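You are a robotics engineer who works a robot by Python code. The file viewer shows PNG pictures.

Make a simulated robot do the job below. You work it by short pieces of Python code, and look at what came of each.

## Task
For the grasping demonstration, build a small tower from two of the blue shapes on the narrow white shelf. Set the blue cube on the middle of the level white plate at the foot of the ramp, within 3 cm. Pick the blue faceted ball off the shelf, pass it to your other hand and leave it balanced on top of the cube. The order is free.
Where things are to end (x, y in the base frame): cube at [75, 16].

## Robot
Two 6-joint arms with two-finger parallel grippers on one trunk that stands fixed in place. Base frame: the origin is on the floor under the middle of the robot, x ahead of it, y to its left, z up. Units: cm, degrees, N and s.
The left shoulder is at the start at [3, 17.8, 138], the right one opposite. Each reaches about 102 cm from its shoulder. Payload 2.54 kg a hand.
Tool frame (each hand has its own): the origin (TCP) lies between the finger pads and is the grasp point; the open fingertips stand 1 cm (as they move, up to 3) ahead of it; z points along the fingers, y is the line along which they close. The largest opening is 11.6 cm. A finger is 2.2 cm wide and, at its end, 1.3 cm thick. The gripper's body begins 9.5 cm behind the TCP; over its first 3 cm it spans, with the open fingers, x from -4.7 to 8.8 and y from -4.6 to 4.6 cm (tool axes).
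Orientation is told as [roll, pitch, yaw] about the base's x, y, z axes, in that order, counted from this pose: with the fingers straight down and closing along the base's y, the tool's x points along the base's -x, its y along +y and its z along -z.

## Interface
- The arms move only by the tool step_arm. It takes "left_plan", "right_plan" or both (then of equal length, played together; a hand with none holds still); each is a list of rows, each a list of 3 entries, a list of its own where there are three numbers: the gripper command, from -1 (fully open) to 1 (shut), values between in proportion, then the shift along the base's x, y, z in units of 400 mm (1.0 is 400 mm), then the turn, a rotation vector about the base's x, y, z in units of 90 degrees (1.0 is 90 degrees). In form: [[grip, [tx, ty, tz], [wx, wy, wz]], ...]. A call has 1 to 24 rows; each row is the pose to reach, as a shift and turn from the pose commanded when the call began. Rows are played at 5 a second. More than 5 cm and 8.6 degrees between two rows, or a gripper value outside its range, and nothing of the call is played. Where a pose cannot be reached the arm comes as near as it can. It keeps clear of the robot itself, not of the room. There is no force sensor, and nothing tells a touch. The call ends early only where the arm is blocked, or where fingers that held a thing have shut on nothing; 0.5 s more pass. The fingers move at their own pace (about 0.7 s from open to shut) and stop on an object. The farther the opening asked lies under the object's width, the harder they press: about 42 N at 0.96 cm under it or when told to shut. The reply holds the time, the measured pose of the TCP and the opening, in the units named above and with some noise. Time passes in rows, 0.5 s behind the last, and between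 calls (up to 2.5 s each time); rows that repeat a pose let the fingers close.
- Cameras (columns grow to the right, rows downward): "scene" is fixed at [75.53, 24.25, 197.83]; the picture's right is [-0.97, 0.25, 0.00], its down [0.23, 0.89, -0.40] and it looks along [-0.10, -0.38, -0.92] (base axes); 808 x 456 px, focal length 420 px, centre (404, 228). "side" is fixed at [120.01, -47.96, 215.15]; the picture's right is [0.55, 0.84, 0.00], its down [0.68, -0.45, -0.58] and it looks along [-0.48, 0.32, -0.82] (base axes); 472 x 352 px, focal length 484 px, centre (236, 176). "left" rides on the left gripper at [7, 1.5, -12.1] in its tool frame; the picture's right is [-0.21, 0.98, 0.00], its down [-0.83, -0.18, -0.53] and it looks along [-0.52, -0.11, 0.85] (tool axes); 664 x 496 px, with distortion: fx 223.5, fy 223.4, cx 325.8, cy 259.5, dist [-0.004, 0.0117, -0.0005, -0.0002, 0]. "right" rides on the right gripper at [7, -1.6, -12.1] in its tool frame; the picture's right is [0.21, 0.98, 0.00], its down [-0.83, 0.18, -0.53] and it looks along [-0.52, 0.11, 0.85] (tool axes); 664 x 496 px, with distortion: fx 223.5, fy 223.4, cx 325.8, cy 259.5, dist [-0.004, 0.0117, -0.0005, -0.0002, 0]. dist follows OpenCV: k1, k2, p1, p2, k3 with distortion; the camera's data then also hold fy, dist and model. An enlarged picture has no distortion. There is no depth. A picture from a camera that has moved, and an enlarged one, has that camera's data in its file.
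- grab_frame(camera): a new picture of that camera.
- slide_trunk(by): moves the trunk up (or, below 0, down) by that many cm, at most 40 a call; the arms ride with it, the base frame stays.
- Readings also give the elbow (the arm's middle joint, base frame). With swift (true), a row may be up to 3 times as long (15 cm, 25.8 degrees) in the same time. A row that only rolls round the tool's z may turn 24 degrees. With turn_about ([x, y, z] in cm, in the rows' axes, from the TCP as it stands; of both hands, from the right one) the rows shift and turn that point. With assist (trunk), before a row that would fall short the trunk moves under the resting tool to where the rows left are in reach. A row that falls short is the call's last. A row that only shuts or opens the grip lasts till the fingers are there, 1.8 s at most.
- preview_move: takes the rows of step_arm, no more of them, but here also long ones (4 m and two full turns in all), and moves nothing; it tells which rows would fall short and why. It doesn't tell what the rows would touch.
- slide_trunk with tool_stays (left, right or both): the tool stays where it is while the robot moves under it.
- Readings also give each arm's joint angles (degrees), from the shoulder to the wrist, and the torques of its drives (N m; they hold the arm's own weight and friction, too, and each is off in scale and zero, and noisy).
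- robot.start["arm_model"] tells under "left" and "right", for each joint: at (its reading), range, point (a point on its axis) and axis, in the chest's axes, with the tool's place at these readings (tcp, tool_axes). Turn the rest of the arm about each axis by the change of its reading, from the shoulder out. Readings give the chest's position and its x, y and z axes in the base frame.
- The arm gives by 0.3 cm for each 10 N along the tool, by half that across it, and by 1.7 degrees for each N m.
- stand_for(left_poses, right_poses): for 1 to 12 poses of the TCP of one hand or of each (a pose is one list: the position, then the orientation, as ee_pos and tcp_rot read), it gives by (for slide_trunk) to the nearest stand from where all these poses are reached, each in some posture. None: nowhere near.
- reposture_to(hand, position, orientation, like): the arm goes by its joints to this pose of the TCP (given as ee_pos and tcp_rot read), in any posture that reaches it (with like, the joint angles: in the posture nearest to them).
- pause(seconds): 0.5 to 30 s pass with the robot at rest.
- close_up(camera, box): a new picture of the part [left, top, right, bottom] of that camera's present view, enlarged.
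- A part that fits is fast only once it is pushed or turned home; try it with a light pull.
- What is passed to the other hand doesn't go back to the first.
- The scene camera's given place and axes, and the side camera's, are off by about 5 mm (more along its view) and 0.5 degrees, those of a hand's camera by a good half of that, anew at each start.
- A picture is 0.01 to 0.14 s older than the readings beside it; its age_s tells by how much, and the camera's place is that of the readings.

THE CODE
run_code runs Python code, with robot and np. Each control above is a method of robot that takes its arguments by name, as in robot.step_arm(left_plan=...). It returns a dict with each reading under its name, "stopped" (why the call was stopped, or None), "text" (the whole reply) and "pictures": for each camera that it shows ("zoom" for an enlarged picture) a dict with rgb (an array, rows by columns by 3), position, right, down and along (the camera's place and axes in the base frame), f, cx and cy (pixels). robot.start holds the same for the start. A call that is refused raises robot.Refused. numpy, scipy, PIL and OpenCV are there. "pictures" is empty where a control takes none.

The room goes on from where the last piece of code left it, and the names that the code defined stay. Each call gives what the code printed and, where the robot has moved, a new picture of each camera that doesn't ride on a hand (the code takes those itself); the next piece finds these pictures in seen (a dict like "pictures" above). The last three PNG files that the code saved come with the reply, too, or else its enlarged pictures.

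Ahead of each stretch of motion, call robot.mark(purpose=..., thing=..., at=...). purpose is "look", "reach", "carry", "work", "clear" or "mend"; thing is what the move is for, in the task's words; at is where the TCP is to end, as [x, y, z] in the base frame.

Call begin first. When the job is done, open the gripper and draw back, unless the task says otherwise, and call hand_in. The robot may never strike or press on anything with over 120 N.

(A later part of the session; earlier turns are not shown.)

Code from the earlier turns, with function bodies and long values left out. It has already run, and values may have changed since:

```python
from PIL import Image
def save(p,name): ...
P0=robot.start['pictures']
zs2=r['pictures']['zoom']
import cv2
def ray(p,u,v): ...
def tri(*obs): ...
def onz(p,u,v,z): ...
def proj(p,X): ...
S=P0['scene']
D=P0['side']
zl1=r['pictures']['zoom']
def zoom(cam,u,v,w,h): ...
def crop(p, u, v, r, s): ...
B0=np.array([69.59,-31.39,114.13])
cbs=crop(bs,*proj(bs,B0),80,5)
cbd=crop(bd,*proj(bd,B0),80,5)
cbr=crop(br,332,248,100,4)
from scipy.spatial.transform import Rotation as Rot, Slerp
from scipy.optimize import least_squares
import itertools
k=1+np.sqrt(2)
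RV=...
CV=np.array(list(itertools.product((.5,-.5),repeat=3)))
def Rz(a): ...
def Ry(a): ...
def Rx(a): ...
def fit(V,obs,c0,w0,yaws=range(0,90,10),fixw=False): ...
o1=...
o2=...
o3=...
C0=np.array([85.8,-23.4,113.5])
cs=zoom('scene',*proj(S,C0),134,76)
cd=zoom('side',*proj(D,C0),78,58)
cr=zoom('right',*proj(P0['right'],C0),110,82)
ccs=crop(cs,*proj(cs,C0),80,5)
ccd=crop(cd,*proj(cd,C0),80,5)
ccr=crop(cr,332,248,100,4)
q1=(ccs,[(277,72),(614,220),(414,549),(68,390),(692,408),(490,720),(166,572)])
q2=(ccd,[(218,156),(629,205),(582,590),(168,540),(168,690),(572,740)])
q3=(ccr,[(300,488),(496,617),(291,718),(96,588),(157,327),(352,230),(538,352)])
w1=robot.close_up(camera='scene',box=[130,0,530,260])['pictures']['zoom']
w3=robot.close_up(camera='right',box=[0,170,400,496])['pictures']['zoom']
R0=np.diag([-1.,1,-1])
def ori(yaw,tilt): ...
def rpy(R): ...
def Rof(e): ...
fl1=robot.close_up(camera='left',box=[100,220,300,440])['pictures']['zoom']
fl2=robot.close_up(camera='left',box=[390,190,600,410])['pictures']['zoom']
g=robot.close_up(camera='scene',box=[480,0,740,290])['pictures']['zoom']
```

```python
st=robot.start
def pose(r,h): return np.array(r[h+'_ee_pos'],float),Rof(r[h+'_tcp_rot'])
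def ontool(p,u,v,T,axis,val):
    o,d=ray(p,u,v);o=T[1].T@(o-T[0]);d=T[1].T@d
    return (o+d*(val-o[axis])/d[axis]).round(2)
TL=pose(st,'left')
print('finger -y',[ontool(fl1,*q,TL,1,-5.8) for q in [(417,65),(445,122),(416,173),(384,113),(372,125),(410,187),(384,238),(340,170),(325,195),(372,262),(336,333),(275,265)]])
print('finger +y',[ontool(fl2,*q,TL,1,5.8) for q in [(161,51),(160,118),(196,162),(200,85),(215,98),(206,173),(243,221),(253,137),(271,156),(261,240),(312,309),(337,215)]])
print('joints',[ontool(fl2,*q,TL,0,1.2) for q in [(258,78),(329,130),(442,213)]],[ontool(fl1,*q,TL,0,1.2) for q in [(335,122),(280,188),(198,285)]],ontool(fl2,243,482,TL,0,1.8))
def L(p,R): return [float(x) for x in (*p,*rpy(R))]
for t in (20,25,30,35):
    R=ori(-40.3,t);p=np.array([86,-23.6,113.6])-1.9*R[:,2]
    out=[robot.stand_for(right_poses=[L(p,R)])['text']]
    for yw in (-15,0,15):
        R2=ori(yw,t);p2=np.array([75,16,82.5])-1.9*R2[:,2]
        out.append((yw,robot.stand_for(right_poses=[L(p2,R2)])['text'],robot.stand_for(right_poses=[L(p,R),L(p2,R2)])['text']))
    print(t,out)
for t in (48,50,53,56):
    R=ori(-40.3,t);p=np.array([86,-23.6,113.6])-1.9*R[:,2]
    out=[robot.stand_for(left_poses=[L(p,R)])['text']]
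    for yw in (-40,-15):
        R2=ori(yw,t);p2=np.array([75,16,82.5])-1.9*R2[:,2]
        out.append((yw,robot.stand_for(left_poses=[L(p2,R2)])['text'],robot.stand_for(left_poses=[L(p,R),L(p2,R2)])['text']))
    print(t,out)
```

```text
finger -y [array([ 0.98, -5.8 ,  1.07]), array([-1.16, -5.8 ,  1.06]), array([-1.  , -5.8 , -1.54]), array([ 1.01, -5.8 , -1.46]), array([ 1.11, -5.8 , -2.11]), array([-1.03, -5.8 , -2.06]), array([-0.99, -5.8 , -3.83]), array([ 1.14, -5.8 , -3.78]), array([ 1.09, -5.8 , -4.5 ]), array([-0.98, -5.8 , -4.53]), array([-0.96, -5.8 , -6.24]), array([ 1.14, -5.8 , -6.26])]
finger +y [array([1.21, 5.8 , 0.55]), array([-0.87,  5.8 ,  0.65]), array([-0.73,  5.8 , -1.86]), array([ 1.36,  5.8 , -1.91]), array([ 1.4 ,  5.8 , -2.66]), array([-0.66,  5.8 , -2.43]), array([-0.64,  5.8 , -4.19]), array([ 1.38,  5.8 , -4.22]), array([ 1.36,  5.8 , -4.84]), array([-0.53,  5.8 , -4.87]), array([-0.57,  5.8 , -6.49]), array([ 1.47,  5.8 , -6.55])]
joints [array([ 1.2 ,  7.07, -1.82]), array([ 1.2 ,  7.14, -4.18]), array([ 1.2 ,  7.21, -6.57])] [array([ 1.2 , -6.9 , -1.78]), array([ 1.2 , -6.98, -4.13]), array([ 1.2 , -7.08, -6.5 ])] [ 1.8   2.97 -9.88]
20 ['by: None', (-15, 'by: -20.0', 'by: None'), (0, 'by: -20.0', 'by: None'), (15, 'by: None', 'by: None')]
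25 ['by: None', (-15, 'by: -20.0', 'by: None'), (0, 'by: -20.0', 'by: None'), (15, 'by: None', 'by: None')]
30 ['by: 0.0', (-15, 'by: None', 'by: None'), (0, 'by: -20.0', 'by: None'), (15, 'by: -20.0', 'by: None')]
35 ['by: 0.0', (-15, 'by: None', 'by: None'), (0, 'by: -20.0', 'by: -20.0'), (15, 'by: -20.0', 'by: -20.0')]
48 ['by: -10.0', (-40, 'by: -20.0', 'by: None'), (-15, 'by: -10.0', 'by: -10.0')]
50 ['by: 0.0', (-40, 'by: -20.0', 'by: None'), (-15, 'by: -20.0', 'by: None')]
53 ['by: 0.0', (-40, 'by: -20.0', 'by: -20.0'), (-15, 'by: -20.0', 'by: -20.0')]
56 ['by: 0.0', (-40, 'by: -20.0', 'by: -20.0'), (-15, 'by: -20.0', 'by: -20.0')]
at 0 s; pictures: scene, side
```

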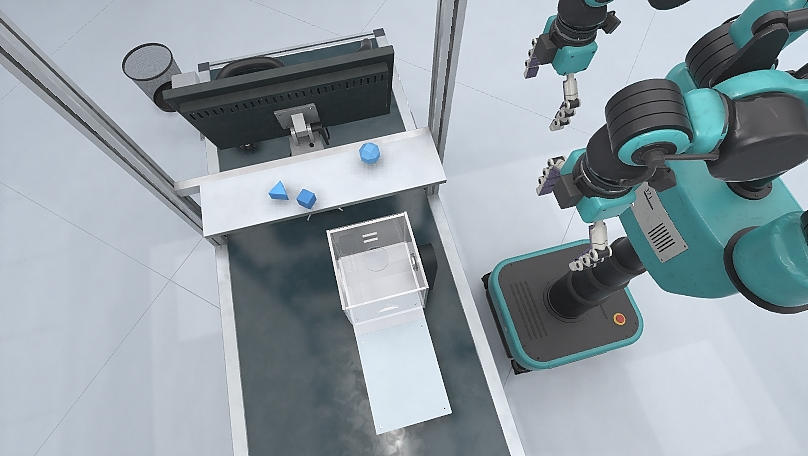

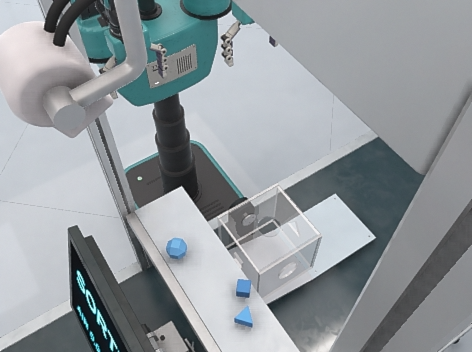

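```python
from scipy.optimize import minimize
def ik(h,p,R,cz):
    sh=np.array([2.96,17.8 if h=='left' else -17.83,cz+.13])
    w=p-24.5*R[:,2]-sh; th=np.degrees(np.arctan2(w[1],w[0])); r=np.hypot(w[0],w[1])-10; dz=w[2]
    d=np.hypot(r,dz);a,b=35.36,32.62
    ph=np.arctan2(r,dz)
    q2=ph-np.arccos(np.clip((a*a+d*d-b*b)/(2*a*d),-1,1));q4=ph+np.arccos(np.clip((b*b+d*d-a*a)/(2*b*d),-1,1))
    M=Rz(-th)@R@R0.T@Ry(90)
    e=Rot.from_matrix(M).as_euler('XYX',degrees=True)
    return np.array([th,np.degrees(q2),np.degrees(q4),*e,d]).round(1)
print(ik('left',*pose(st,'left'),137.83),ik('right',*pose(st,'right'),137.83))
CZ=137.83-17
for t in (50,53,55):
    R=ori(-40.3,t);p=np.array([86,-23.6,113.6])-1.9*R[:,2];R2=ori(-20,t);p2=np.array([74.5,16,82.5])-1.9*R2[:,2]
    print(t,ik('left',p,R,CZ),ik('left',p2,R2,CZ))
for t in (25,30,35):
    R2=ori(-20,t);p2=np.array([74.5,16,86])-1.7*R2[:,2];print('ballplace',t,ik('left',p2,R2,CZ))
def ang(A,B):return np.degrees(Rot.from_matrix(A@B.T).magnitude())
tR=25;RRp=ori(-43.5,tR);BF=Rz(-43.5)  # ball frame: x=h, y=a_R, z=up
print('pick',ik('right',B0-1.7*RRp[:,2],RRp,CZ))
H=np.array([60,2,123.])
for beta in (-60,-55,-35,-30,30,35,55,60):
  for sy in (1,-1):
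    z=np.array([0,np.sin(np.radians(beta)),np.cos(np.radians(beta))]);y=np.array([sy,0,0.]);Lb=np.c_[np.cross(y,z),y,z]
    # placing tilt
    ts=[t for t in range(0,45) if min(abs((np.degrees(np.arctan2(*(Lb@ori(0,t).T@[0,0,1])[1:]))%45)-c) for c in (0,45))<.1]
    if not 28<=ts[0]<=36: continue
    def f(v,out=False):
        Q=Rot.from_rotvec(v).as_matrix();RR=Q@BF.T@RRp;RL=Q@Lb
        c=[ang(RR,RRp),ang(RL,ori(-20,53)),ang(RL,ori(-20,ts[0]))]
        pen=1e6*(max(0,.45-RR[1,2])**2+max(0,RL[1,2]+.45)**2)
        if out:return np.round(c),RR[:,2].round(2),RL[:,2].round(2),rpy(RR).round(),rpy(RL).round(),ik('right',H-1.7*RR[:,2],RR,CZ),ik('left',H-1.7*RL[:,2],RL,CZ)
        return sum(x*x for x in c)+pen
    b=min((minimize(f,Rot.random(random_state=i).as_rotvec()) for i in range(6)),key=lambda s:s.fun)
    print(beta,sy,ts,round(b.fun),*f(b.x,True))
```

```text
[-16.5   7.2 107.7   0.   90.  -16.6  43.5] [-5.500e+00 -8.100e+00  1.145e+02  1.000e-01  9.010e+01 -5.500e+00
  3.270e+01]
50 [-22.7  62.6 101.8 -19.8  43.1  26.2  64. ] [  5.6  73.7 164.3 -27.2  46.3  36.7  47.9]
53 [-22.5  61.2 105.1 -22.1  40.5  28.1  63.1] [  6.   75.1 166.1 -30.2  44.1  39.   47.7]
55 [-22.4  60.6 107.1 -23.7  38.8  29.4  62.5] [  6.2  76.1 167.2 -32.3  42.7  40.7  47.6]
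ballplace 25 [  1.9  64.6 143.9  -9.9  66.9  23.9  52.4]
ballplace 30 [  2.6  64.3 147.7 -12.5  62.5  25.7  50.8]
ballplace 35 [  3.3  64.6 151.5 -15.5  58.2  27.8  49.4]
pick [ -5.8  32.4 113.4 -15.9  70.5  40.5  51.7]
-60 1 [30] 11477 [86. 40. 49.] [-0.23  0.74 -0.63] [ 0.4  -0.83 -0.4 ] [51.  4. 14.] [-39. -59. -21.] [  0.3  38.  106.6  49.8 102.9  -5.8  56.2] [  7.2  19.7 129.6 -65.3  73.1  61.5  39.1]
-55 1 [35] 11547 [87. 41. 48.] [-0.24  0.76 -0.61] [ 0.42 -0.84 -0.35] [52.  5. 14.] [-44. -61. -16.] [  0.   38.7 107.1  51.2 103.8  -4.5  56.3] [  7.6  20.3 132.3 -68.4  72.1  62.   38.1]
-35 -1 [35] 26369 [124.  78.  70.] [0.59 0.44 0.67] [-0.   -0.84 -0.55] [147. -36. -95.] [-56.   9.   6.] [  11.1   61.2  177.7  154.4   48.2 -107.7   35.9] [  6.1  30.7 115.5 -56.7  95.4  -7.3  50.2]
-30 -1 [30] 26813 [125.  80.  69.] [0.57 0.45 0.69] [-0.08 -0.84 -0.53] [149. -36. -96.] [-57.  10.   1.] [  11.    62.   177.2  154.5   49.6 -108.4   36.5] [  6.1  33.7 114.3 -57.3  99.5  -6.1  51.9]
30 1 [30] 20363 [116.  53.  65.] [-0.08  0.99  0.09] [ 0.68 -0.73 -0.07] [99. 53. 12.] [-84. -46.  39.] [ -5.9  49.4 136.   95.5 100.6  54.6  49.5] [  4.8  22.9 151.5 -84.8  51.8  43.3  29.6]
35 1 [35] 20585 [117.  54.  64.] [-0.06  0.99  0.11] [ 0.71 -0.7  -0.04] [101.  55.  12.] [-87. -46.  43.] [ -6.   49.3 137.   96.3  99.6  56.2  49. ] [  3.7  23.7 154.2 -87.2  48.1  44.1  28.6]
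55 -1 [35] 13200 [94. 41. 51.] [-0.68  0.44 -0.58] [ 0.81 -0.45 -0.39] [ -52.   17. -111.] [ 53. -50. -89.] [  6.3  69.1  81.6  41.4 128.9 123.7  67.6] [ -6.5   5.  134.9 -42.4  31.7  80.5  28.9]
60 -1 [30] 13343 [95. 40. 52.] [-0.66  0.44 -0.61] [ 0.78 -0.45 -0.43] [ -51.   14. -113.] [ 48. -50. -85.] [  6.3  66.4  83.4  40.2 127.4 126.4  67.2] [ -6.4   4.2 132.2 -39.6  34.1  76.9  29.9]
at 0 s; pictures: none, as the robot has not moved
```

```python
from scipy.special import comb
cmd={h:pose(st,h) for h in ('left','right')}; grip={'left':-1.,'right':-1.}
def G(w): return float(np.clip(1-w/5.8,-1,1))
def ease(n,a=.3):
    t=np.linspace(0,1,2001);v=np.minimum(1,np.minimum(t,1-t)/a);s=np.cumsum(v);s/=s[-1]
    return np.interp(np.arange(1,n+1)/n,t,s)
def path(h,p,R,n,via=(),g=None,rs=(0,1),gs=(0,.8)):
    p0,Ra=cmd[h];P=np.array([p0,*via,p],float);m=len(P)-1
    u=np.linspace(0,1,400);C=sum(comb(m,i)*(u**i*(1-u)**(m-i))[:,None]*P[i] for i in range(m+1))
    l=np.r_[0,np.cumsum(np.linalg.norm(np.diff(C,axis=0),axis=1))];l=l/l[-1] if l[-1]>1e-6 else u
    rv=Rot.from_matrix(R@Ra.T).as_rotvec();g=grip[h] if g is None else g;out=[]
    for s in ease(n):
        q=np.array([np.interp(s,l,C[:,i]) for i in range(3)])
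        sr=np.clip((s-rs[0])/(rs[1]-rs[0]),0,1);sg=np.clip((s-gs[0])/(gs[1]-gs[0]),0,1)
        out.append((grip[h]+(g-grip[h])*sg,q,Rot.from_rotvec(rv*sr).as_matrix()@Ra))
    return out
def rows(h,pl):
    p0,Ra=cmd[h]
    return [[float(g),[float(x) for x in (q-p0)/40],[float(x) for x in Rot.from_matrix(R@Ra.T).as_rotvec()/(np.pi/2)]] for g,q,R in pl]
def steps(h,pl):
    a=[(0,*cmd[h])]+pl
    return round(max(np.linalg.norm(x[1]-y[1]) for x,y in zip(a,a[1:])),2),round(max(ang(x[2],y[2]) for x,y in zip(a,a[1:])),2)
def show(r):
    print('stopped',r['stopped'],'clock',r['clock'])
    for h in ('left','right'):print(h,r[h+'_ee_pos'],r[h+'_tcp_rot'],r[h+'_gripper_width'],'cmd',cmd[h][0].round(2),rpy(cmd[h][1]).round(1),'\n   q',r[h+'_joint angles'],'tau',r[h+'_joint torques'])
def prev(**pl):
    print({h:steps(h,p) for h,p in pl.items()});print(robot.preview_move(**{h+'_plan':rows(h,p) for h,p in pl.items()})['text'])
def go(**pl):
    global last
    last=robot.step_arm(**{h+'_plan':rows(h,p) for h,p in pl.items()})
    for h,p in pl.items(): cmd[h]=(p[-1][1].copy(),p[-1][2].copy());grip[h]=p[-1][0]
    show(last)
    if last['stopped']:print(last['text'])
    return last
RC=ori(-40.3,52);pC=np.array([86.,-23.7,113.8])-1.9*RC[:,2]
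pre=pC-6*RC[:,2]+[0,0,1.5]
robot.mark(purpose='reach',thing='blue cube',at=[float(x) for x in pC])
last=robot.slide_trunk(by=-21,tool_stays='both');print(last['text']);CZ=last['chest position'][2]
cmd={h:pose(last,h) for h in cmd}
pl=path('left',pre,RC,14,via=[pre-10*RC[:,2]],g=G(6.5));prev(left=pl);print(pre)
```

```text
clock: 3.8
left_ee_pos: [46.6, 4.8, 138.67]
left_tcp_rot: [0.0, 0.1, 0.1]
left_gripper_width: 11.61
left_joint angles: [-16.6, 7.4, 0.0, 70.1, 0.0, 90.0, 16.6]
left_joint torques: [-0.13, -13.22, -0.07, -10.69, 0.16, 0.21, 0.03]
left_elbow: [7.51, 16.34, 152.24]
right_ee_pos: [37.51, -21.13, 134.96]
right_tcp_rot: [0.1, 0.1, 0.0]
right_gripper_width: 11.59
right_joint angles: [5.5, -11.8, 0.0, 76.1, 0.0, 90.0, -5.4]
right_joint torques: [0.5, -11.29, -0.6, -15.49, -0.09, -0.08, -0.17]
right_elbow: [-4.24, -17.1, 152.1]
trunk travel left (down, up): [-21.8, 32.2]
chest position: [0.29, -0.07, 117.05]
chest axes: [[1.0, 0.0, -0.0018], [0.0, 1.0, 0.0004], [0.0018, -0.0004, 1.0]]
{'left': (np.float64(4.74), np.float64(6.64))}
every row is in reach
[ 81.25217232 -19.67354932 120.16372566]
at 4 s; pictures: scene, side
```

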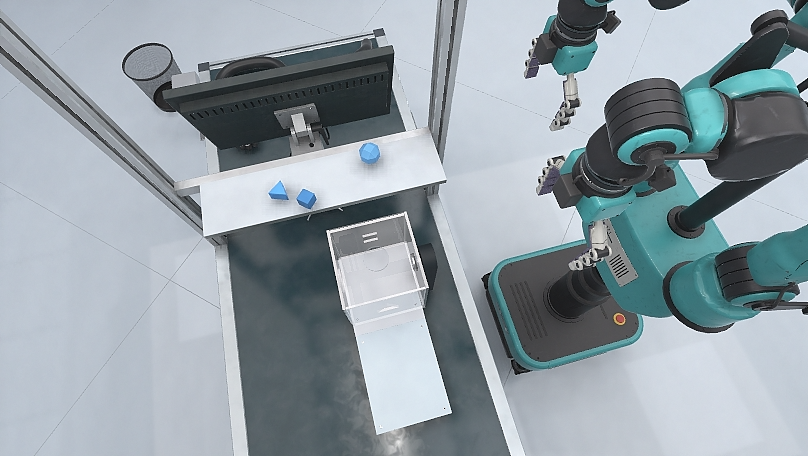

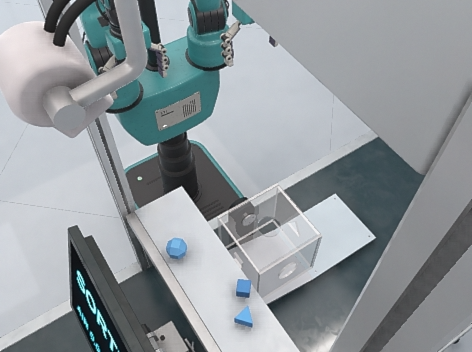

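```python
go(left=pl)
r=robot.grab_frame(camera='left');l1=r['pictures']['left'];save(l1,'a.png')
Cc=np.array([85.97,-23.58,113.21]);uv=proj(l1,Cc);print(uv)
lz=zoom('left',*uv,160,120);save(lz,'b.png');T1=pose(last,'left')
print(proj(lz,Cc+(CV*3)@Rz(49.8).T).round())
```

```text
stopped None clock 7.9
left [81.15, -19.57, 120.06] [0.0, -52.1, -40.4] 6.52 cmd [ 81.25 -19.67 120.16] [ -0.  -52.  -40.3] 
   q [-21.4, 46.3, 0.0, 101.0, 22.7, 41.5, -29.4] tau [0.06, -27.0, 0.14, -12.6, 0.6, -1.27, 0.01]
right [37.65, -21.19, 134.89] [0.2, 0.1, 0.0] 11.59 cmd [ 37.51 -21.13 134.96] [ 0.1  0.1 -0. ] 
   q [5.5, -12.1, 0.0, 76.1, 0.0, 90.0, -5.5] tau [0.22, -10.69, -0.58, -15.97, -0.07, -0.06, -0.13]
[323.17210053 188.26222202]
[[403. 272.]
 [379. 138.]
 [412. 319.]
 [391. 201.]
 [264. 303.]
 [242. 170.]
 [291. 345.]
 [272. 229.]]
at 8 s; pictures: scene, side, a.png, b.png
```

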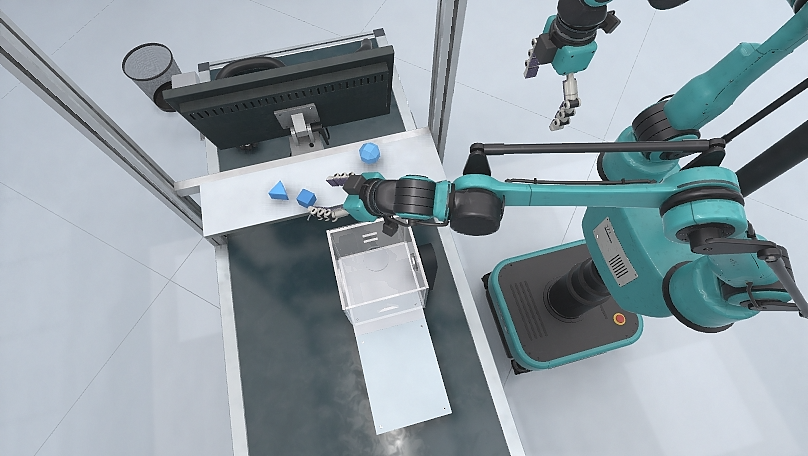

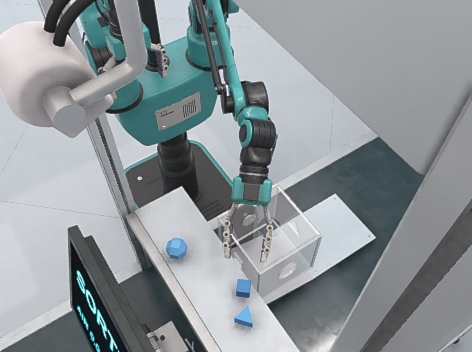

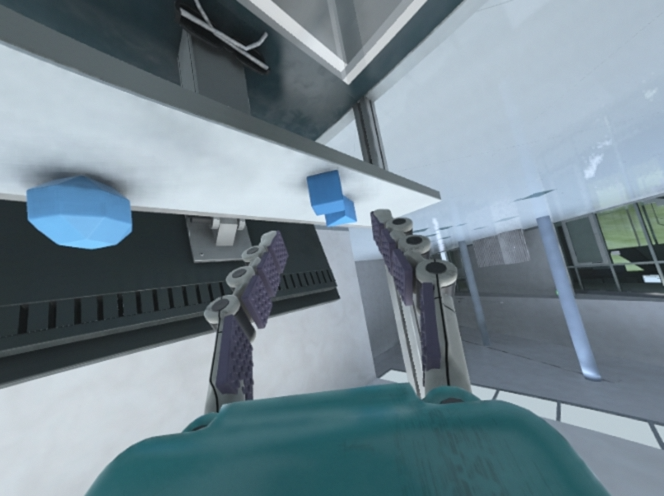

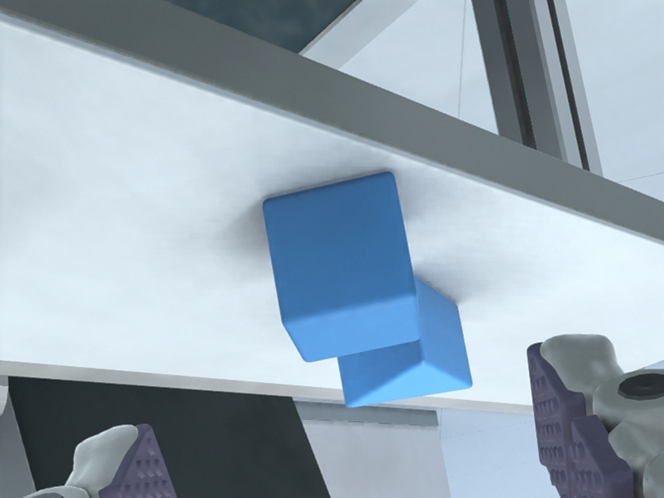

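```python
def fit(V,obs,c0,w0,yaws,fixw=False):
    best=None
    for y0 in yaws:
        def res(x):
            X=x[:3]+(V*(w0 if fixw else x[4]))@Rz(x[3]).T;out=[]
            for p,pts in obs:
                uv=proj(p,X);dd=np.linalg.norm(np.array(c0)-p['position'])/p['f']
                for q in pts:
                    e=uv-np.array(q);out+=list(e[np.argmin((e**2).sum(1))]*dd)
            return np.array(out)
        s=least_squares(res,[*c0,y0,w0])
        if best is None or s.cost<best.cost:best=s
    return best.x.round(2),round(float(np.sqrt(np.mean(best.fun**2))),3)
q4=(lz,[(261,199),(393,169),(416,292),(281,321),(304,363),(422,340)])
c0=[86.1,-23.4,113.8]
print(fit(CV,[q4],c0,2.97,[50],True),fit(CV,[q4,q3],c0,3,[50]),fit(CV,[q4,q1,q2],c0,3,[50]),fit(CV,[q4,q1,q2,q3],c0,3,[50]))
print('tips',ontool(lz,150,423,T1,1,-3.26),ontool(lz,527,346,T1,1,3.26))
fs=zoom('scene',325,195,134,76);fd=zoom('side',245,262,100,75)
for p,n in ((fs,'a.png'),(fd,'b.png')):
    im=np.asarray(p['rgb']).astype(np.uint8).copy()
    for sx in (1,-1):
        for sy in (1,-1):
            cv2.circle(im,tuple(int(round(v)) for v in proj(p,T1[0]+T1[1]@[1.1*sx,3.26*sy,2.75])),2,(255,0,0),-1)
            for zz in (-.05,-2.4,-4.8):
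                if sx<0:cv2.circle(im,tuple(int(round(v)) for v in proj(p,T1[0]+T1[1]@[-1.2,4.5*sy,zz])),2,(0,255,0),-1)
    Image.fromarray(im).resize((im.shape[1]*2,im.shape[0]*2),Image.BICUBIC).save(n)
```

```text
(array([ 86.7 , -23.99, 113.46,  48.91,   2.97]), 0.043) (array([ 86.9 , -24.07, 113.56,  49.69,   2.95]), 0.119) (array([ 86.06, -23.51, 113.63,  49.33,   2.94]), 0.145) (array([ 86.18, -23.7 , 113.83,  50.17,   2.93]), 0.279)
tips [ 0.96 -3.26  2.57] [1.26 3.26 1.8 ]
at 8 s; pictures: a.png, b.png
```

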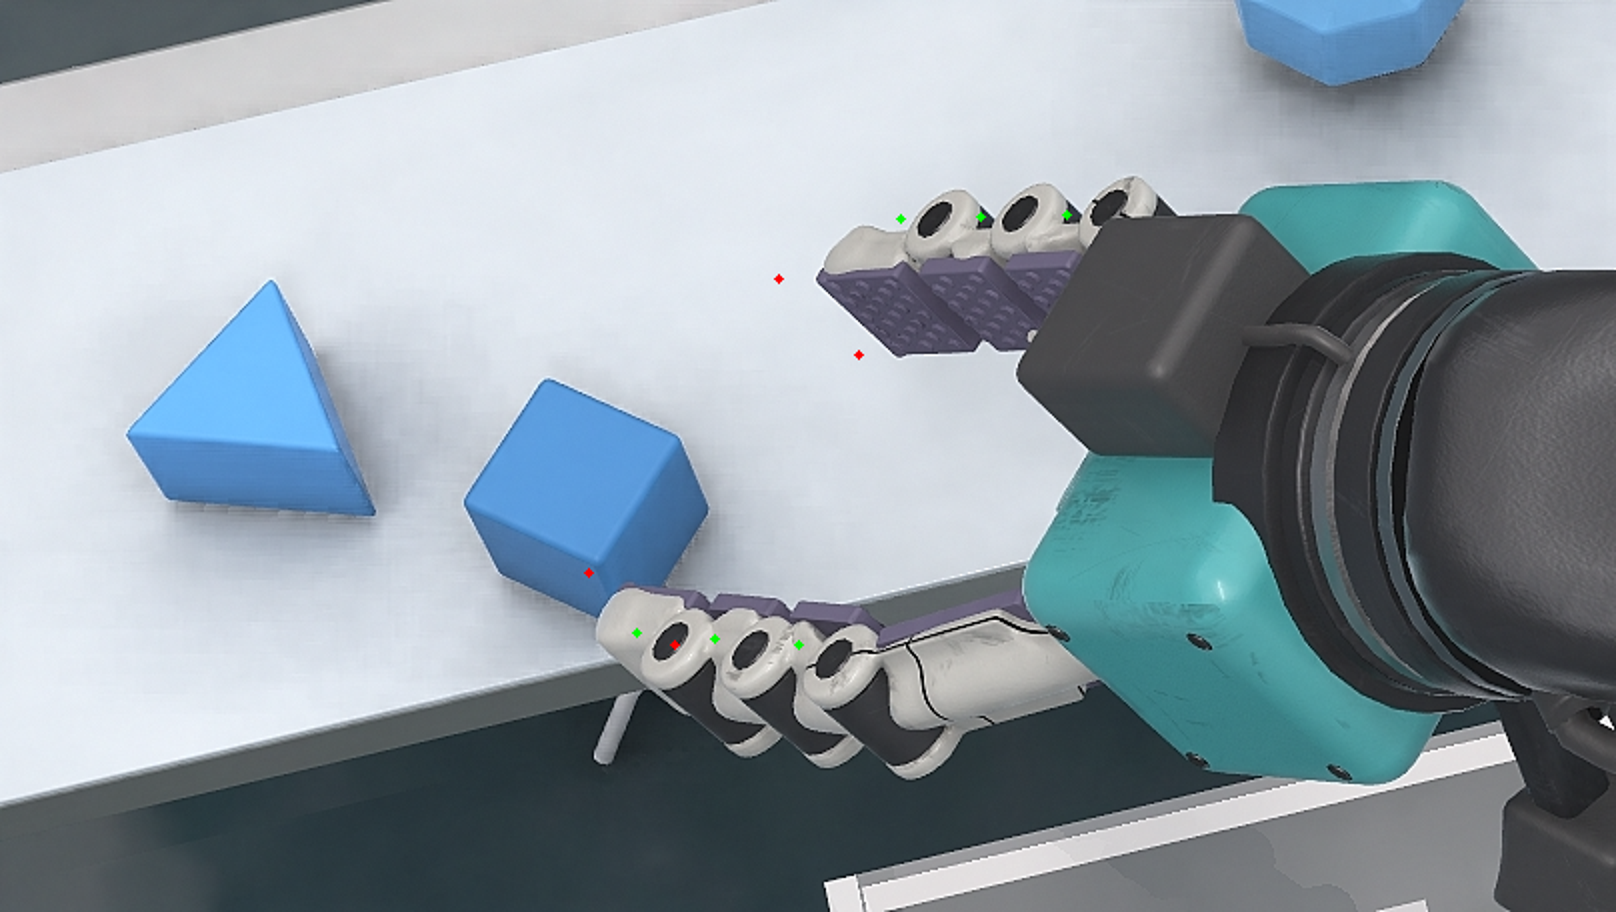

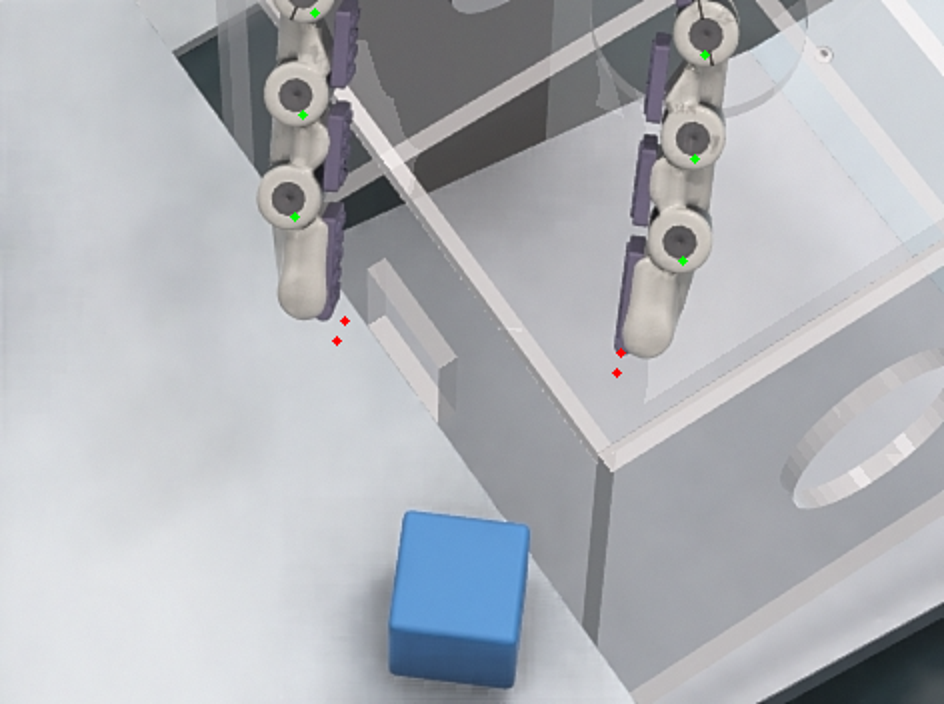

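```python
off=[]
for a,b,t in [((934,218),(289,199),(-1.2,-4.45,-.1)),((1020,213),(296,94),(-1.2,-4.52,-2.45)),((671,642),(680,242),(-1.2,4.45,-.1)),((751,650),(694,138),(-1.2,4.52,-2.45)),((834,657),(707,34),(-1.2,4.6,-4.85))]:
    X,e=tri((fs,a[0]/2,a[1]/2),(fd,b[0]/2,b[1]/2));off.append(T1[0]+T1[1]@t-X);print(X,e,off[-1].round(2))
OFF=np.mean(off,0)
Cc=np.array([86.65,-24.0,113.5])
RC=ori(-40.4,52);pC=Cc+[0,0,.55]-1.85*RC[:,2]
robot.mark(purpose='reach',thing='blue cube',at=[float(x) for x in pC])
pl=path('left',pC,RC,5,g=G(5.5));prev(left=pl)
go(left=pl)
l2=robot.grab_frame(camera='left')['pictures']['left'];lz2=zoom('left',*proj(l2,Cc),200,150);save(lz2,'a.png');T2=pose(last,'left')
save(zoom('scene',310,195,134,76),'b.png');save(zoom('side',245,285,100,75),'c.png')
```

```text
[ 78.25 -23.31 120.94] [0.07, 0.07] [ 0.52 -0.08  0.13]
[ 76.74 -22.11 122.44] [0.06, 0.06] [ 0.57 -0.13  0.07]
[ 84.1  -16.35 120.83] [0.03, 0.03] [ 0.44 -0.26  0.24]
[ 82.68 -15.06 122.34] [0.05, 0.05] [ 0.49 -0.29  0.17]
[ 81.26 -13.8  123.86] [0.06, 0.06] [ 0.52 -0.26  0.13]
{'left': (np.float64(2.11), np.float64(0.03))}
every row is in reach
stopped None clock 9.5
left [85.3, -22.83, 115.32] [0.0, -51.9, -40.4] 5.41 cmd [ 85.54 -23.06 115.19] [ -0.  -52.  -40.4] 
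   q [-22.6, 59.7, 0.0, 97.4, 21.3, 41.3, -27.5] tau [-0.55, -29.63, -0.17, -12.97, 0.54, -1.36, 0.05]
right [37.65, -21.21, 134.88] [0.2, 0.1, 0.0] 11.59 cmd [ 37.51 -21.13 134.96] [ 0.1  0.1 -0. ] 
   q [5.5, -12.1, 0.0, 76.1, 0.0, 89.9, -5.5] tau [0.49, -9.91, -0.34, -15.67, -0.04, 0.01, -0.11]
at 10 s; pictures: scene, side, a.png, b.png, c.png
```

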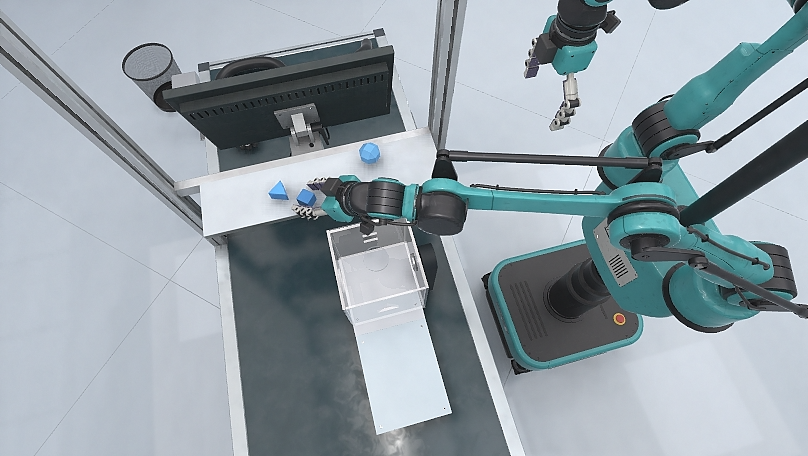

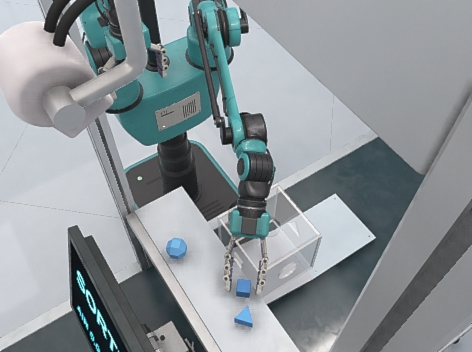

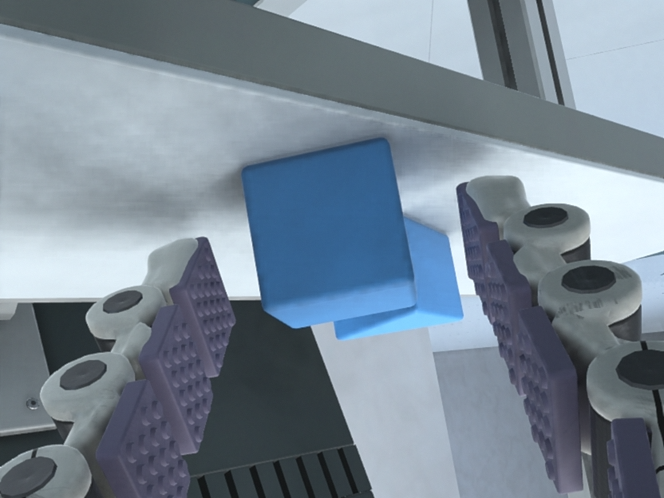

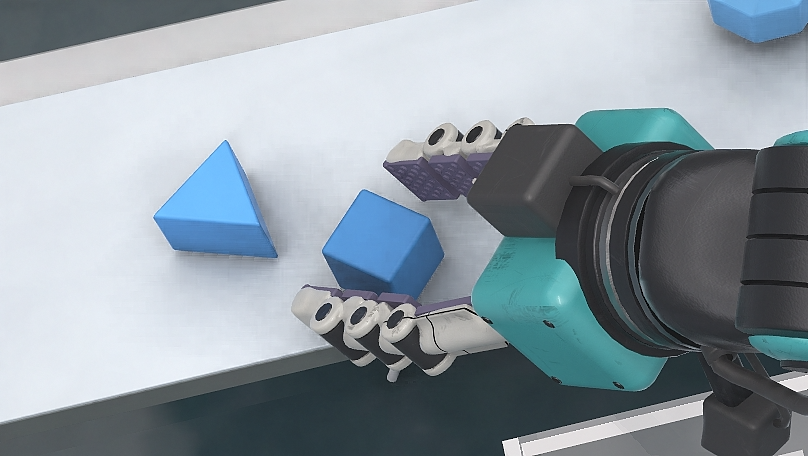

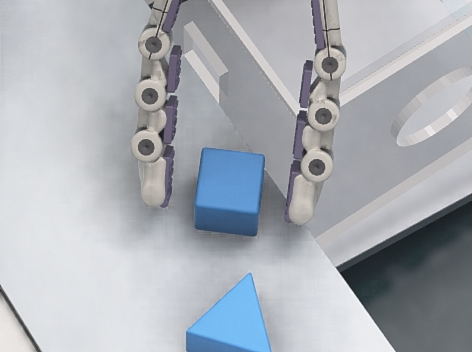

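```python
go(left=[(G(1.9),*cmd['left'])])
T3=pose(last,'left')
lz3=zoom('left',*proj(l2,Cc),200,150);save(lz3,'a.png')
dC=Cc-T3[0];print('cube from tcp',dC)
pP=np.array([74.9,15.9,82.5])-dC
pl=path('left',pP+[0,0,4.5],RC,22,via=[pC+[-1,1,13],pP+[1,-1,46],pP+[0,2,36]])
for g_,q,R in pl:print(q.round(1))
prev(left=pl)
```

```text
stopped None clock 10.3
left [85.26, -22.82, 115.31] [0.1, -51.7, -40.5] 2.98 cmd [ 85.54 -23.06 115.19] [ -0.  -52.  -40.4] 
   q [-22.6, 59.7, 0.0, 97.4, 21.2, 41.4, -27.5] tau [-0.15, -29.97, -0.35, -12.66, 0.53, -1.24, 0.01]
right [37.66, -21.21, 134.88] [0.2, 0.1, 0.0] 11.59 cmd [ 37.51 -21.13 134.96] [ 0.1  0.1 -0. ] 
   q [5.5, -12.1, 0.0, 76.1, 0.0, 89.9, -5.5] tau [0.1, -10.8, -0.64, -15.81, -0.11, -0.06, -0.15]
cube from tcp [ 1.39 -1.18 -1.81]
[ 85.5 -23.  115.6]
[ 85.4 -22.8 116.6]
[ 85.1 -22.  118.2]
[ 84.6 -20.3 120.1]
[ 83.8 -17.7 121.9]
[ 82.7 -14.2 123.4]
[ 81.5  -9.9 124.5]
[ 80.2  -5.3 125.1]
[ 78.9  -0.7 124.9]
[ 77.7   3.9 124.1]
[ 76.5   8.1 122.3]
[ 75.4  11.8 119.4]
[ 74.7  14.5 115.6]
[ 74.1  16.2 111.2]
[ 73.8  17.1 106.5]
[ 73.6  17.4 101.8]
[73.6 17.5 97.8]
[73.5 17.4 94.6]
[73.5 17.3 92.1]
[73.5 17.2 90.3]
[73.5 17.1 89.2]
[73.5 17.1 88.8]
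{'left': (np.float64(4.78), np.float64(0.0))}
every row is in reach
at 10 s; pictures: scene, side, a.png
```

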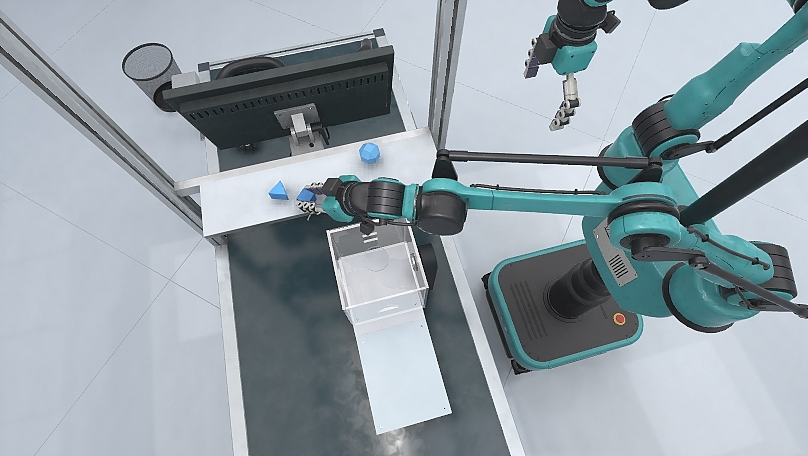

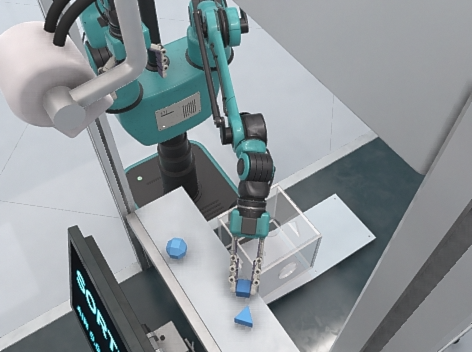

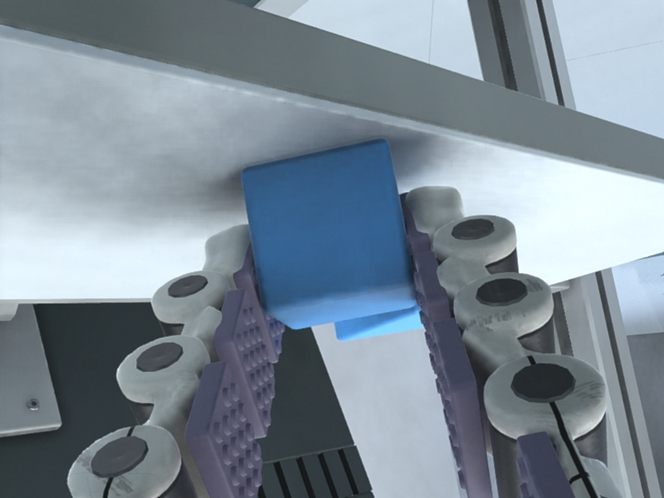

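```python
robot.mark(purpose='carry',thing='blue cube',at=[float(x) for x in pP])
go(left=pl);T4=pose(last,'left')
l4=robot.grab_frame(camera='left')['pictures']['left'];save(l4,'a.png')
ps=zoom('scene',405,372,250,141);save(ps,'b.png');pd=zoom('side',335,235,120,90);save(pd,'c.png')
```

```text
stopped None clock 15.7
left [73.19, 17.2, 88.85] [0.0, -52.0, -40.4] 2.95 cmd [73.51 17.08 88.81] [ -0.  -52.  -40.4] 
   q [12.2, 63.2, 0.0, 152.7, 45.6, 61.3, -64.9] tau [-0.85, -24.2, 0.0, -7.43, 1.22, -0.59, 0.1]
right [37.5, -21.21, 134.9] [0.1, 0.1, 0.0] 11.59 cmd [ 37.51 -21.13 134.96] [ 0.1  0.1 -0. ] 
   q [5.6, -12.1, 0.0, 76.1, 0.0, 90.0, -5.6] tau [0.19, -10.46, -0.68, -15.99, -0.06, -0.04, -0.13]
at 16 s; pictures: scene, side, a.png, b.png, c.png
```

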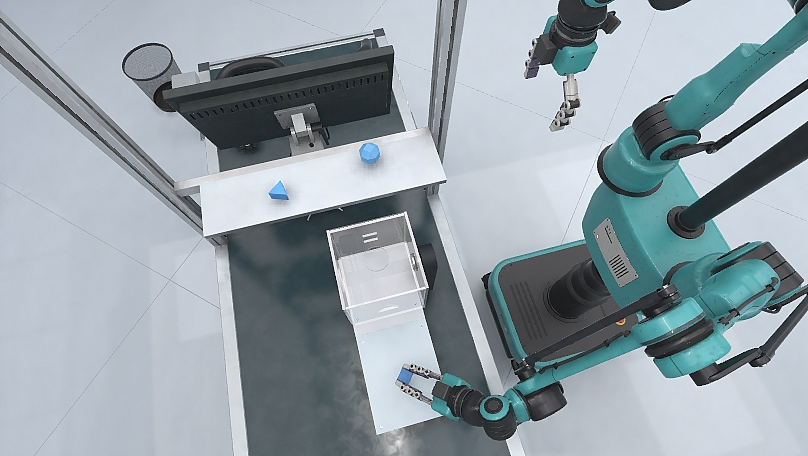

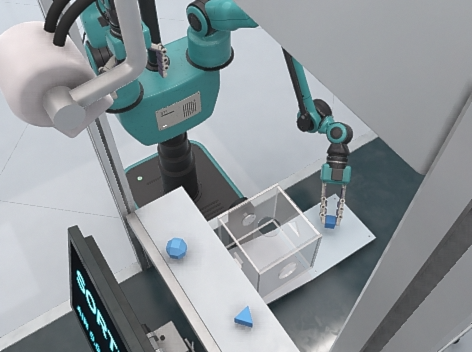

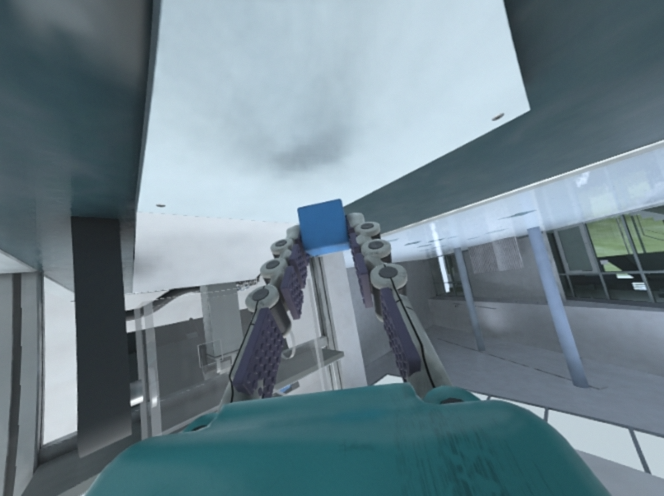

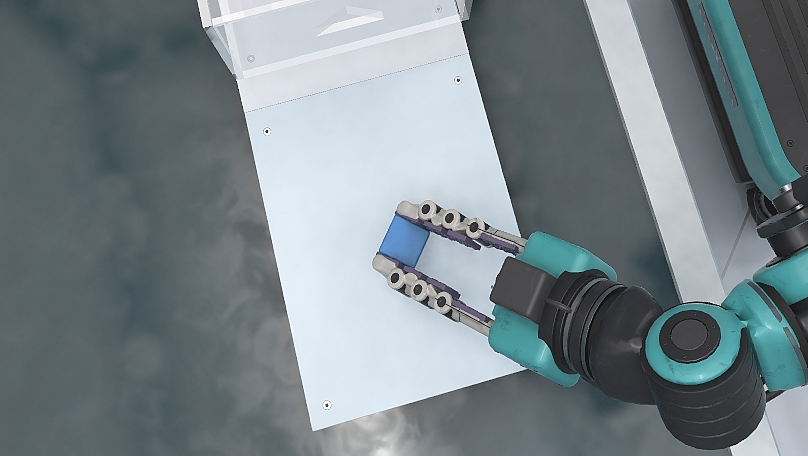

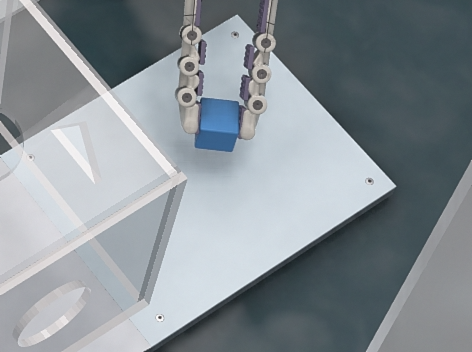

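```python
def dark(p,u,v,r=3):
    im=np.asarray(p['rgb']).astype(float).mean(2);u=int(round(u));v=int(round(v))
    w=im[v-r:v+r+1,u-r:u+r+1];w=np.clip(np.percentile(w,70)-w,0,None)**2;yy,xx=np.mgrid[-r:r+1,-r:r+1]
    return u+(w*xx).sum()/w.sum()+.5,v+(w*yy).sum()/w.sum()+.5
sA=dark(ps,327,405);sB=dark(ps,267,131);sC=dark(ps,458,80);dA=dark(pd,370,181);dB=dark(pd,160,318)
print('screws fixed',tri((ps,*sA),(pd,*dA)),tri((ps,*sB),(pd,*dB)))
off=[]
for a,b,t in [((426,209),(186,97),(-1.2,-2.67,.2)),((450,218),(189,67),(-1.2,-2.74,-2.15)),((395,279),(258,105),(-1.2,2.67,.2)),((417,290),(261,74),(-1.2,2.74,-2.15)),((441,302),(266,43),(-1.2,2.82,-4.55))]:
    X,e=tri((ps,*dark(ps,*a,5)),(pd,*dark(pd,*b,5)));off.append(T4[0]+T4[1]@t-X);print(X,e,off[-1].round(2))
OFF2=np.mean(off,0)
hA=dark(l4,498,117,5);hC=dark(l4,160,206,5)
print('hand+scene',tri((ps,*sA),(l4,*hA)),tri((ps,*sC),(l4,*hC)))
print('hand+hand',tri((zl1,*dark(zl1,539,226)),(l4,*hA)),tri((zl1,*dark(zl1,341,134)),(l4,*hC)))
print('plate corners',[onz(ps,*q,80.75)+OFF2 for q in [(245,112),(468,54),(313,431)]],onz(zs2,507,388,80.75)+OFF2)
lz4=zoom('left',*proj(l2,Cc),200,150);save(lz4,'a.png')
f3=fit(CV,[(lz3,[(241,167),(387,137),(415,287),(262,308),(292,329),(418,307)])],Cc,3.0,[50],True);print(f3,f3[0][:3]-T3[0])
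```

```text
screws fixed (array([82.25, 26.81, 80.3 ]), [0.14, 0.14]) (array([82.34,  5.19, 80.6 ]), [0.14, 0.14])
[71.33 15.26 88.71] [0.15, 0.15] [ 0.81 -0.67  0.96]
[69.83 16.45 90.21] [0.16, 0.16] [ 0.86 -0.72  0.91]
[74.85 19.46 88.62] [0.13, 0.13] [ 0.75 -0.81  1.05]
[73.42 20.74 90.12] [0.15, 0.15] [ 0.82 -0.83  1.  ]
[71.99 22.02 91.62] [0.15, 0.15] [ 0.86 -0.83  0.98]
hand+scene (array([81.99, 26.36, 82.2 ]), [0.34, 0.34]) (array([66.03,  5.36, 81.98]), [0.44, 0.44])
hand+hand (array([83.4 , 25.91, 81.52]), [0.0, 0.0]) (array([66.66,  4.67, 81.67]), [0.12, 0.12])
plate corners [array([84.51998975,  2.33780667, 81.7300808 ]), array([64.91998975,  2.33780667, 81.7300808 ]), array([84.38998975, 27.41780667, 81.7300808 ])] [64.78998975 27.23780667 81.7300808 ]
(array([ 86.8 , -24.04, 113.3 ,  49.01,   3.  ]), 0.04) [ 1.54 -1.22 -2.01]
at 16 s; pictures: a.png
```

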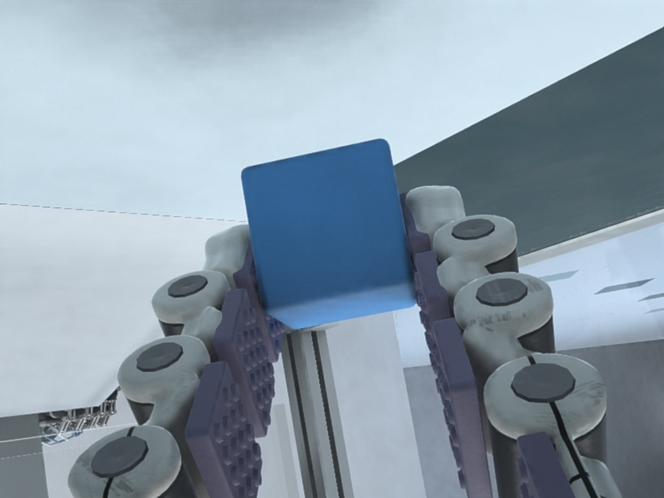

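```python
pP=np.array([73.75,16.85,84.95])
robot.mark(purpose='carry',thing='blue cube',at=[float(x) for x in pP])
go(left=path('left',pP,ori(-40.4,51.8),5));T5=pose(last,'left')
lz5=zoom('left',*proj(l2,Cc),200,150);save(lz5,'a.png')
save(crop(zoom('side',325,228,78,58),236,176,150,3),'b.png')
```

```text
stopped None clock 17.1
left [73.43, 16.89, 85.04] [0.1, -52.1, -40.4] 2.95 cmd [73.75 16.85 84.95] [ -0.  -51.8 -40.4] 
   q [11.8, 68.8, 0.0, 155.2, 45.4, 60.9, -64.6] tau [-0.58, -24.36, -0.14, -6.42, 1.18, -0.43, 0.06]
right [37.5, -21.2, 134.91] [0.1, 0.1, 0.0] 11.59 cmd [ 37.51 -21.13 134.96] [ 0.1  0.1 -0. ] 
   q [5.6, -12.1, 0.0, 76.1, 0.0, 89.9, -5.6] tau [0.0, -10.81, -0.68, -15.5, -0.1, -0.03, -0.13]
at 17 s; pictures: scene, side, a.png, b.png
```

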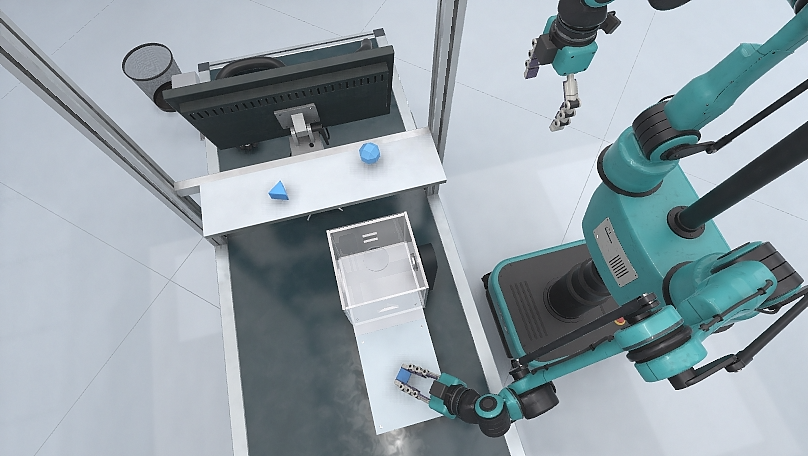

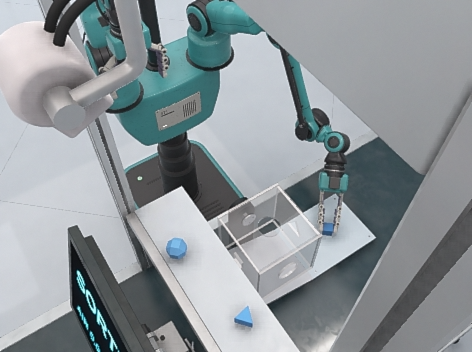

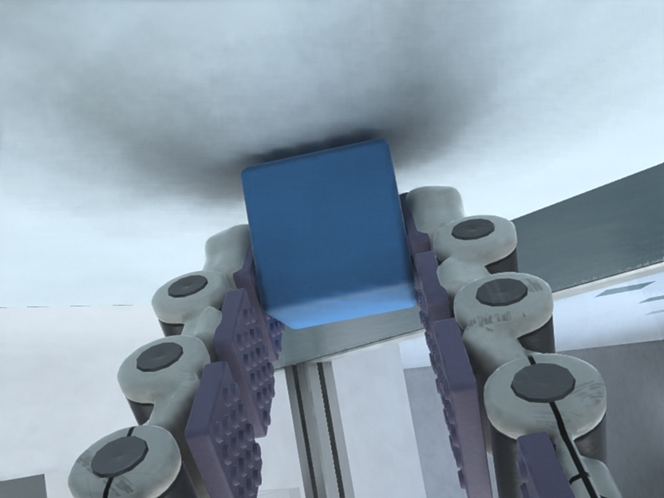

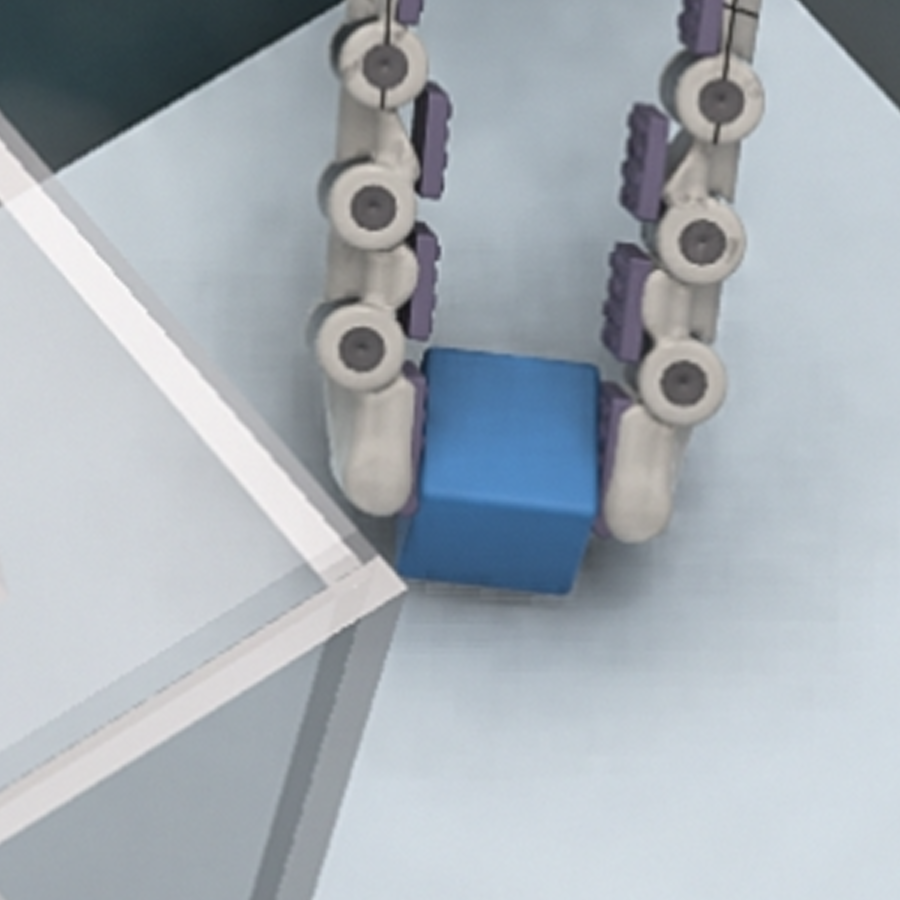

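```python
tR=25;RRp=ori(-43.5,tR);BF=Rz(-43.5)
H=np.array([63,4,121.])
beta=-55;z=np.array([0,np.sin(np.radians(beta)),np.cos(np.radians(beta))]);y=np.array([1,0,0.]);Lb=np.c_[np.cross(y,z),y,z]
def f(v,out=False):
    Q=Rot.from_rotvec(v).as_matrix();RR=Q@BF.T@RRp;RL=Q@Lb
    c=[ang(RR,RRp),ang(RL,ori(-40.4,52)),ang(RL,ori(-40.4,35))]
    pen=1e6*(max(0,.45-RR[1,2])**2+max(0,RL[1,2]+.45)**2+max(0,-.1-RR[0,2])**2)
    if out:return Q,RR,RL,c
    return sum(x*x for x in c)+pen
b=min((minimize(f,Rot.random(random_state=i).as_rotvec()) for i in range(6)),key=lambda s:s.fun)
Q,RRh,RLh,c=f(b.x,True)
print(np.round(c),RRh.round(2),RLh.round(2),rpy(RRh).round(),rpy(RLh).round(),ik('right',H-1.6*RRh[:,2],RRh,CZ),ik('left',H-1.6*RLh[:,2],RLh,CZ),sep='\n')
# hand point clouds for clearance
from scipy.spatial import cKDTree
def box(x,y,z,s=.3):
    return np.array(np.meshgrid(*[np.linspace(a,b,max(2,int((b-a)/s)+1)) for a,b in (x,y,z)])).reshape(3,-1).T
def cloud(p,R,w):
    f_=np.r_[box((-1.1,1.1),(w/2,w/2+1.5),(1,3)),box((-1.3,1.3),(w/2,w/2+2.3),(-9.5,1))]
    P=np.r_[f_,f_*[1,-1,1],box((-5,9),(-5,5),(-20,-9.5),.8)]
    return p+P@R.T
for back,wl,wr in ((9,7.5,4.5),(3,7.5,4.5),(0,7.5,4.5),(0,4.5,4.5),(0,4.5,7)):
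    print(back,wl,wr,cKDTree(cloud(H-1.6*RRh[:,2],RRh,wr)).query(cloud(H-(1.6+back)*RLh[:,2],RLh,wl))[0].min().round(2))
pW=H-(1.6+8)*RLh[:,2]
plW=path('left',pW,RLh,14,via=[cmd['left'][0]-6*RC[:,2]+[0,0,8]],rs=(.12,1));prev(left=plW);print(pW)
```

```text
[78. 35. 44.]
[[-1.    0.02 -0.01]
 [ 0.01  0.6   0.8 ]
 [ 0.02  0.8  -0.6 ]]
[[-0.36  0.9   0.23]
 [ 0.25  0.33 -0.91]
 [-0.9  -0.27 -0.35]]
[53.  1. -0.]
[-38. -64. -34.]
[  0.9  33.  108.1  53.   89.8   1.8  53.9]
[ 10.4  29.9 123.  -69.6  86.5  71.7  46.8]
9 7.5 4.5 4.62
3 7.5 4.5 2.13
0 7.5 4.5 2.01
0 4.5 4.5 0.66
0 4.5 7 0.66
{'left': (np.float64(4.28), np.float64(4.11))}
every row is in reach
[ 60.79955519  12.73008638 124.33221164]
at 17 s; pictures: scene, side
```

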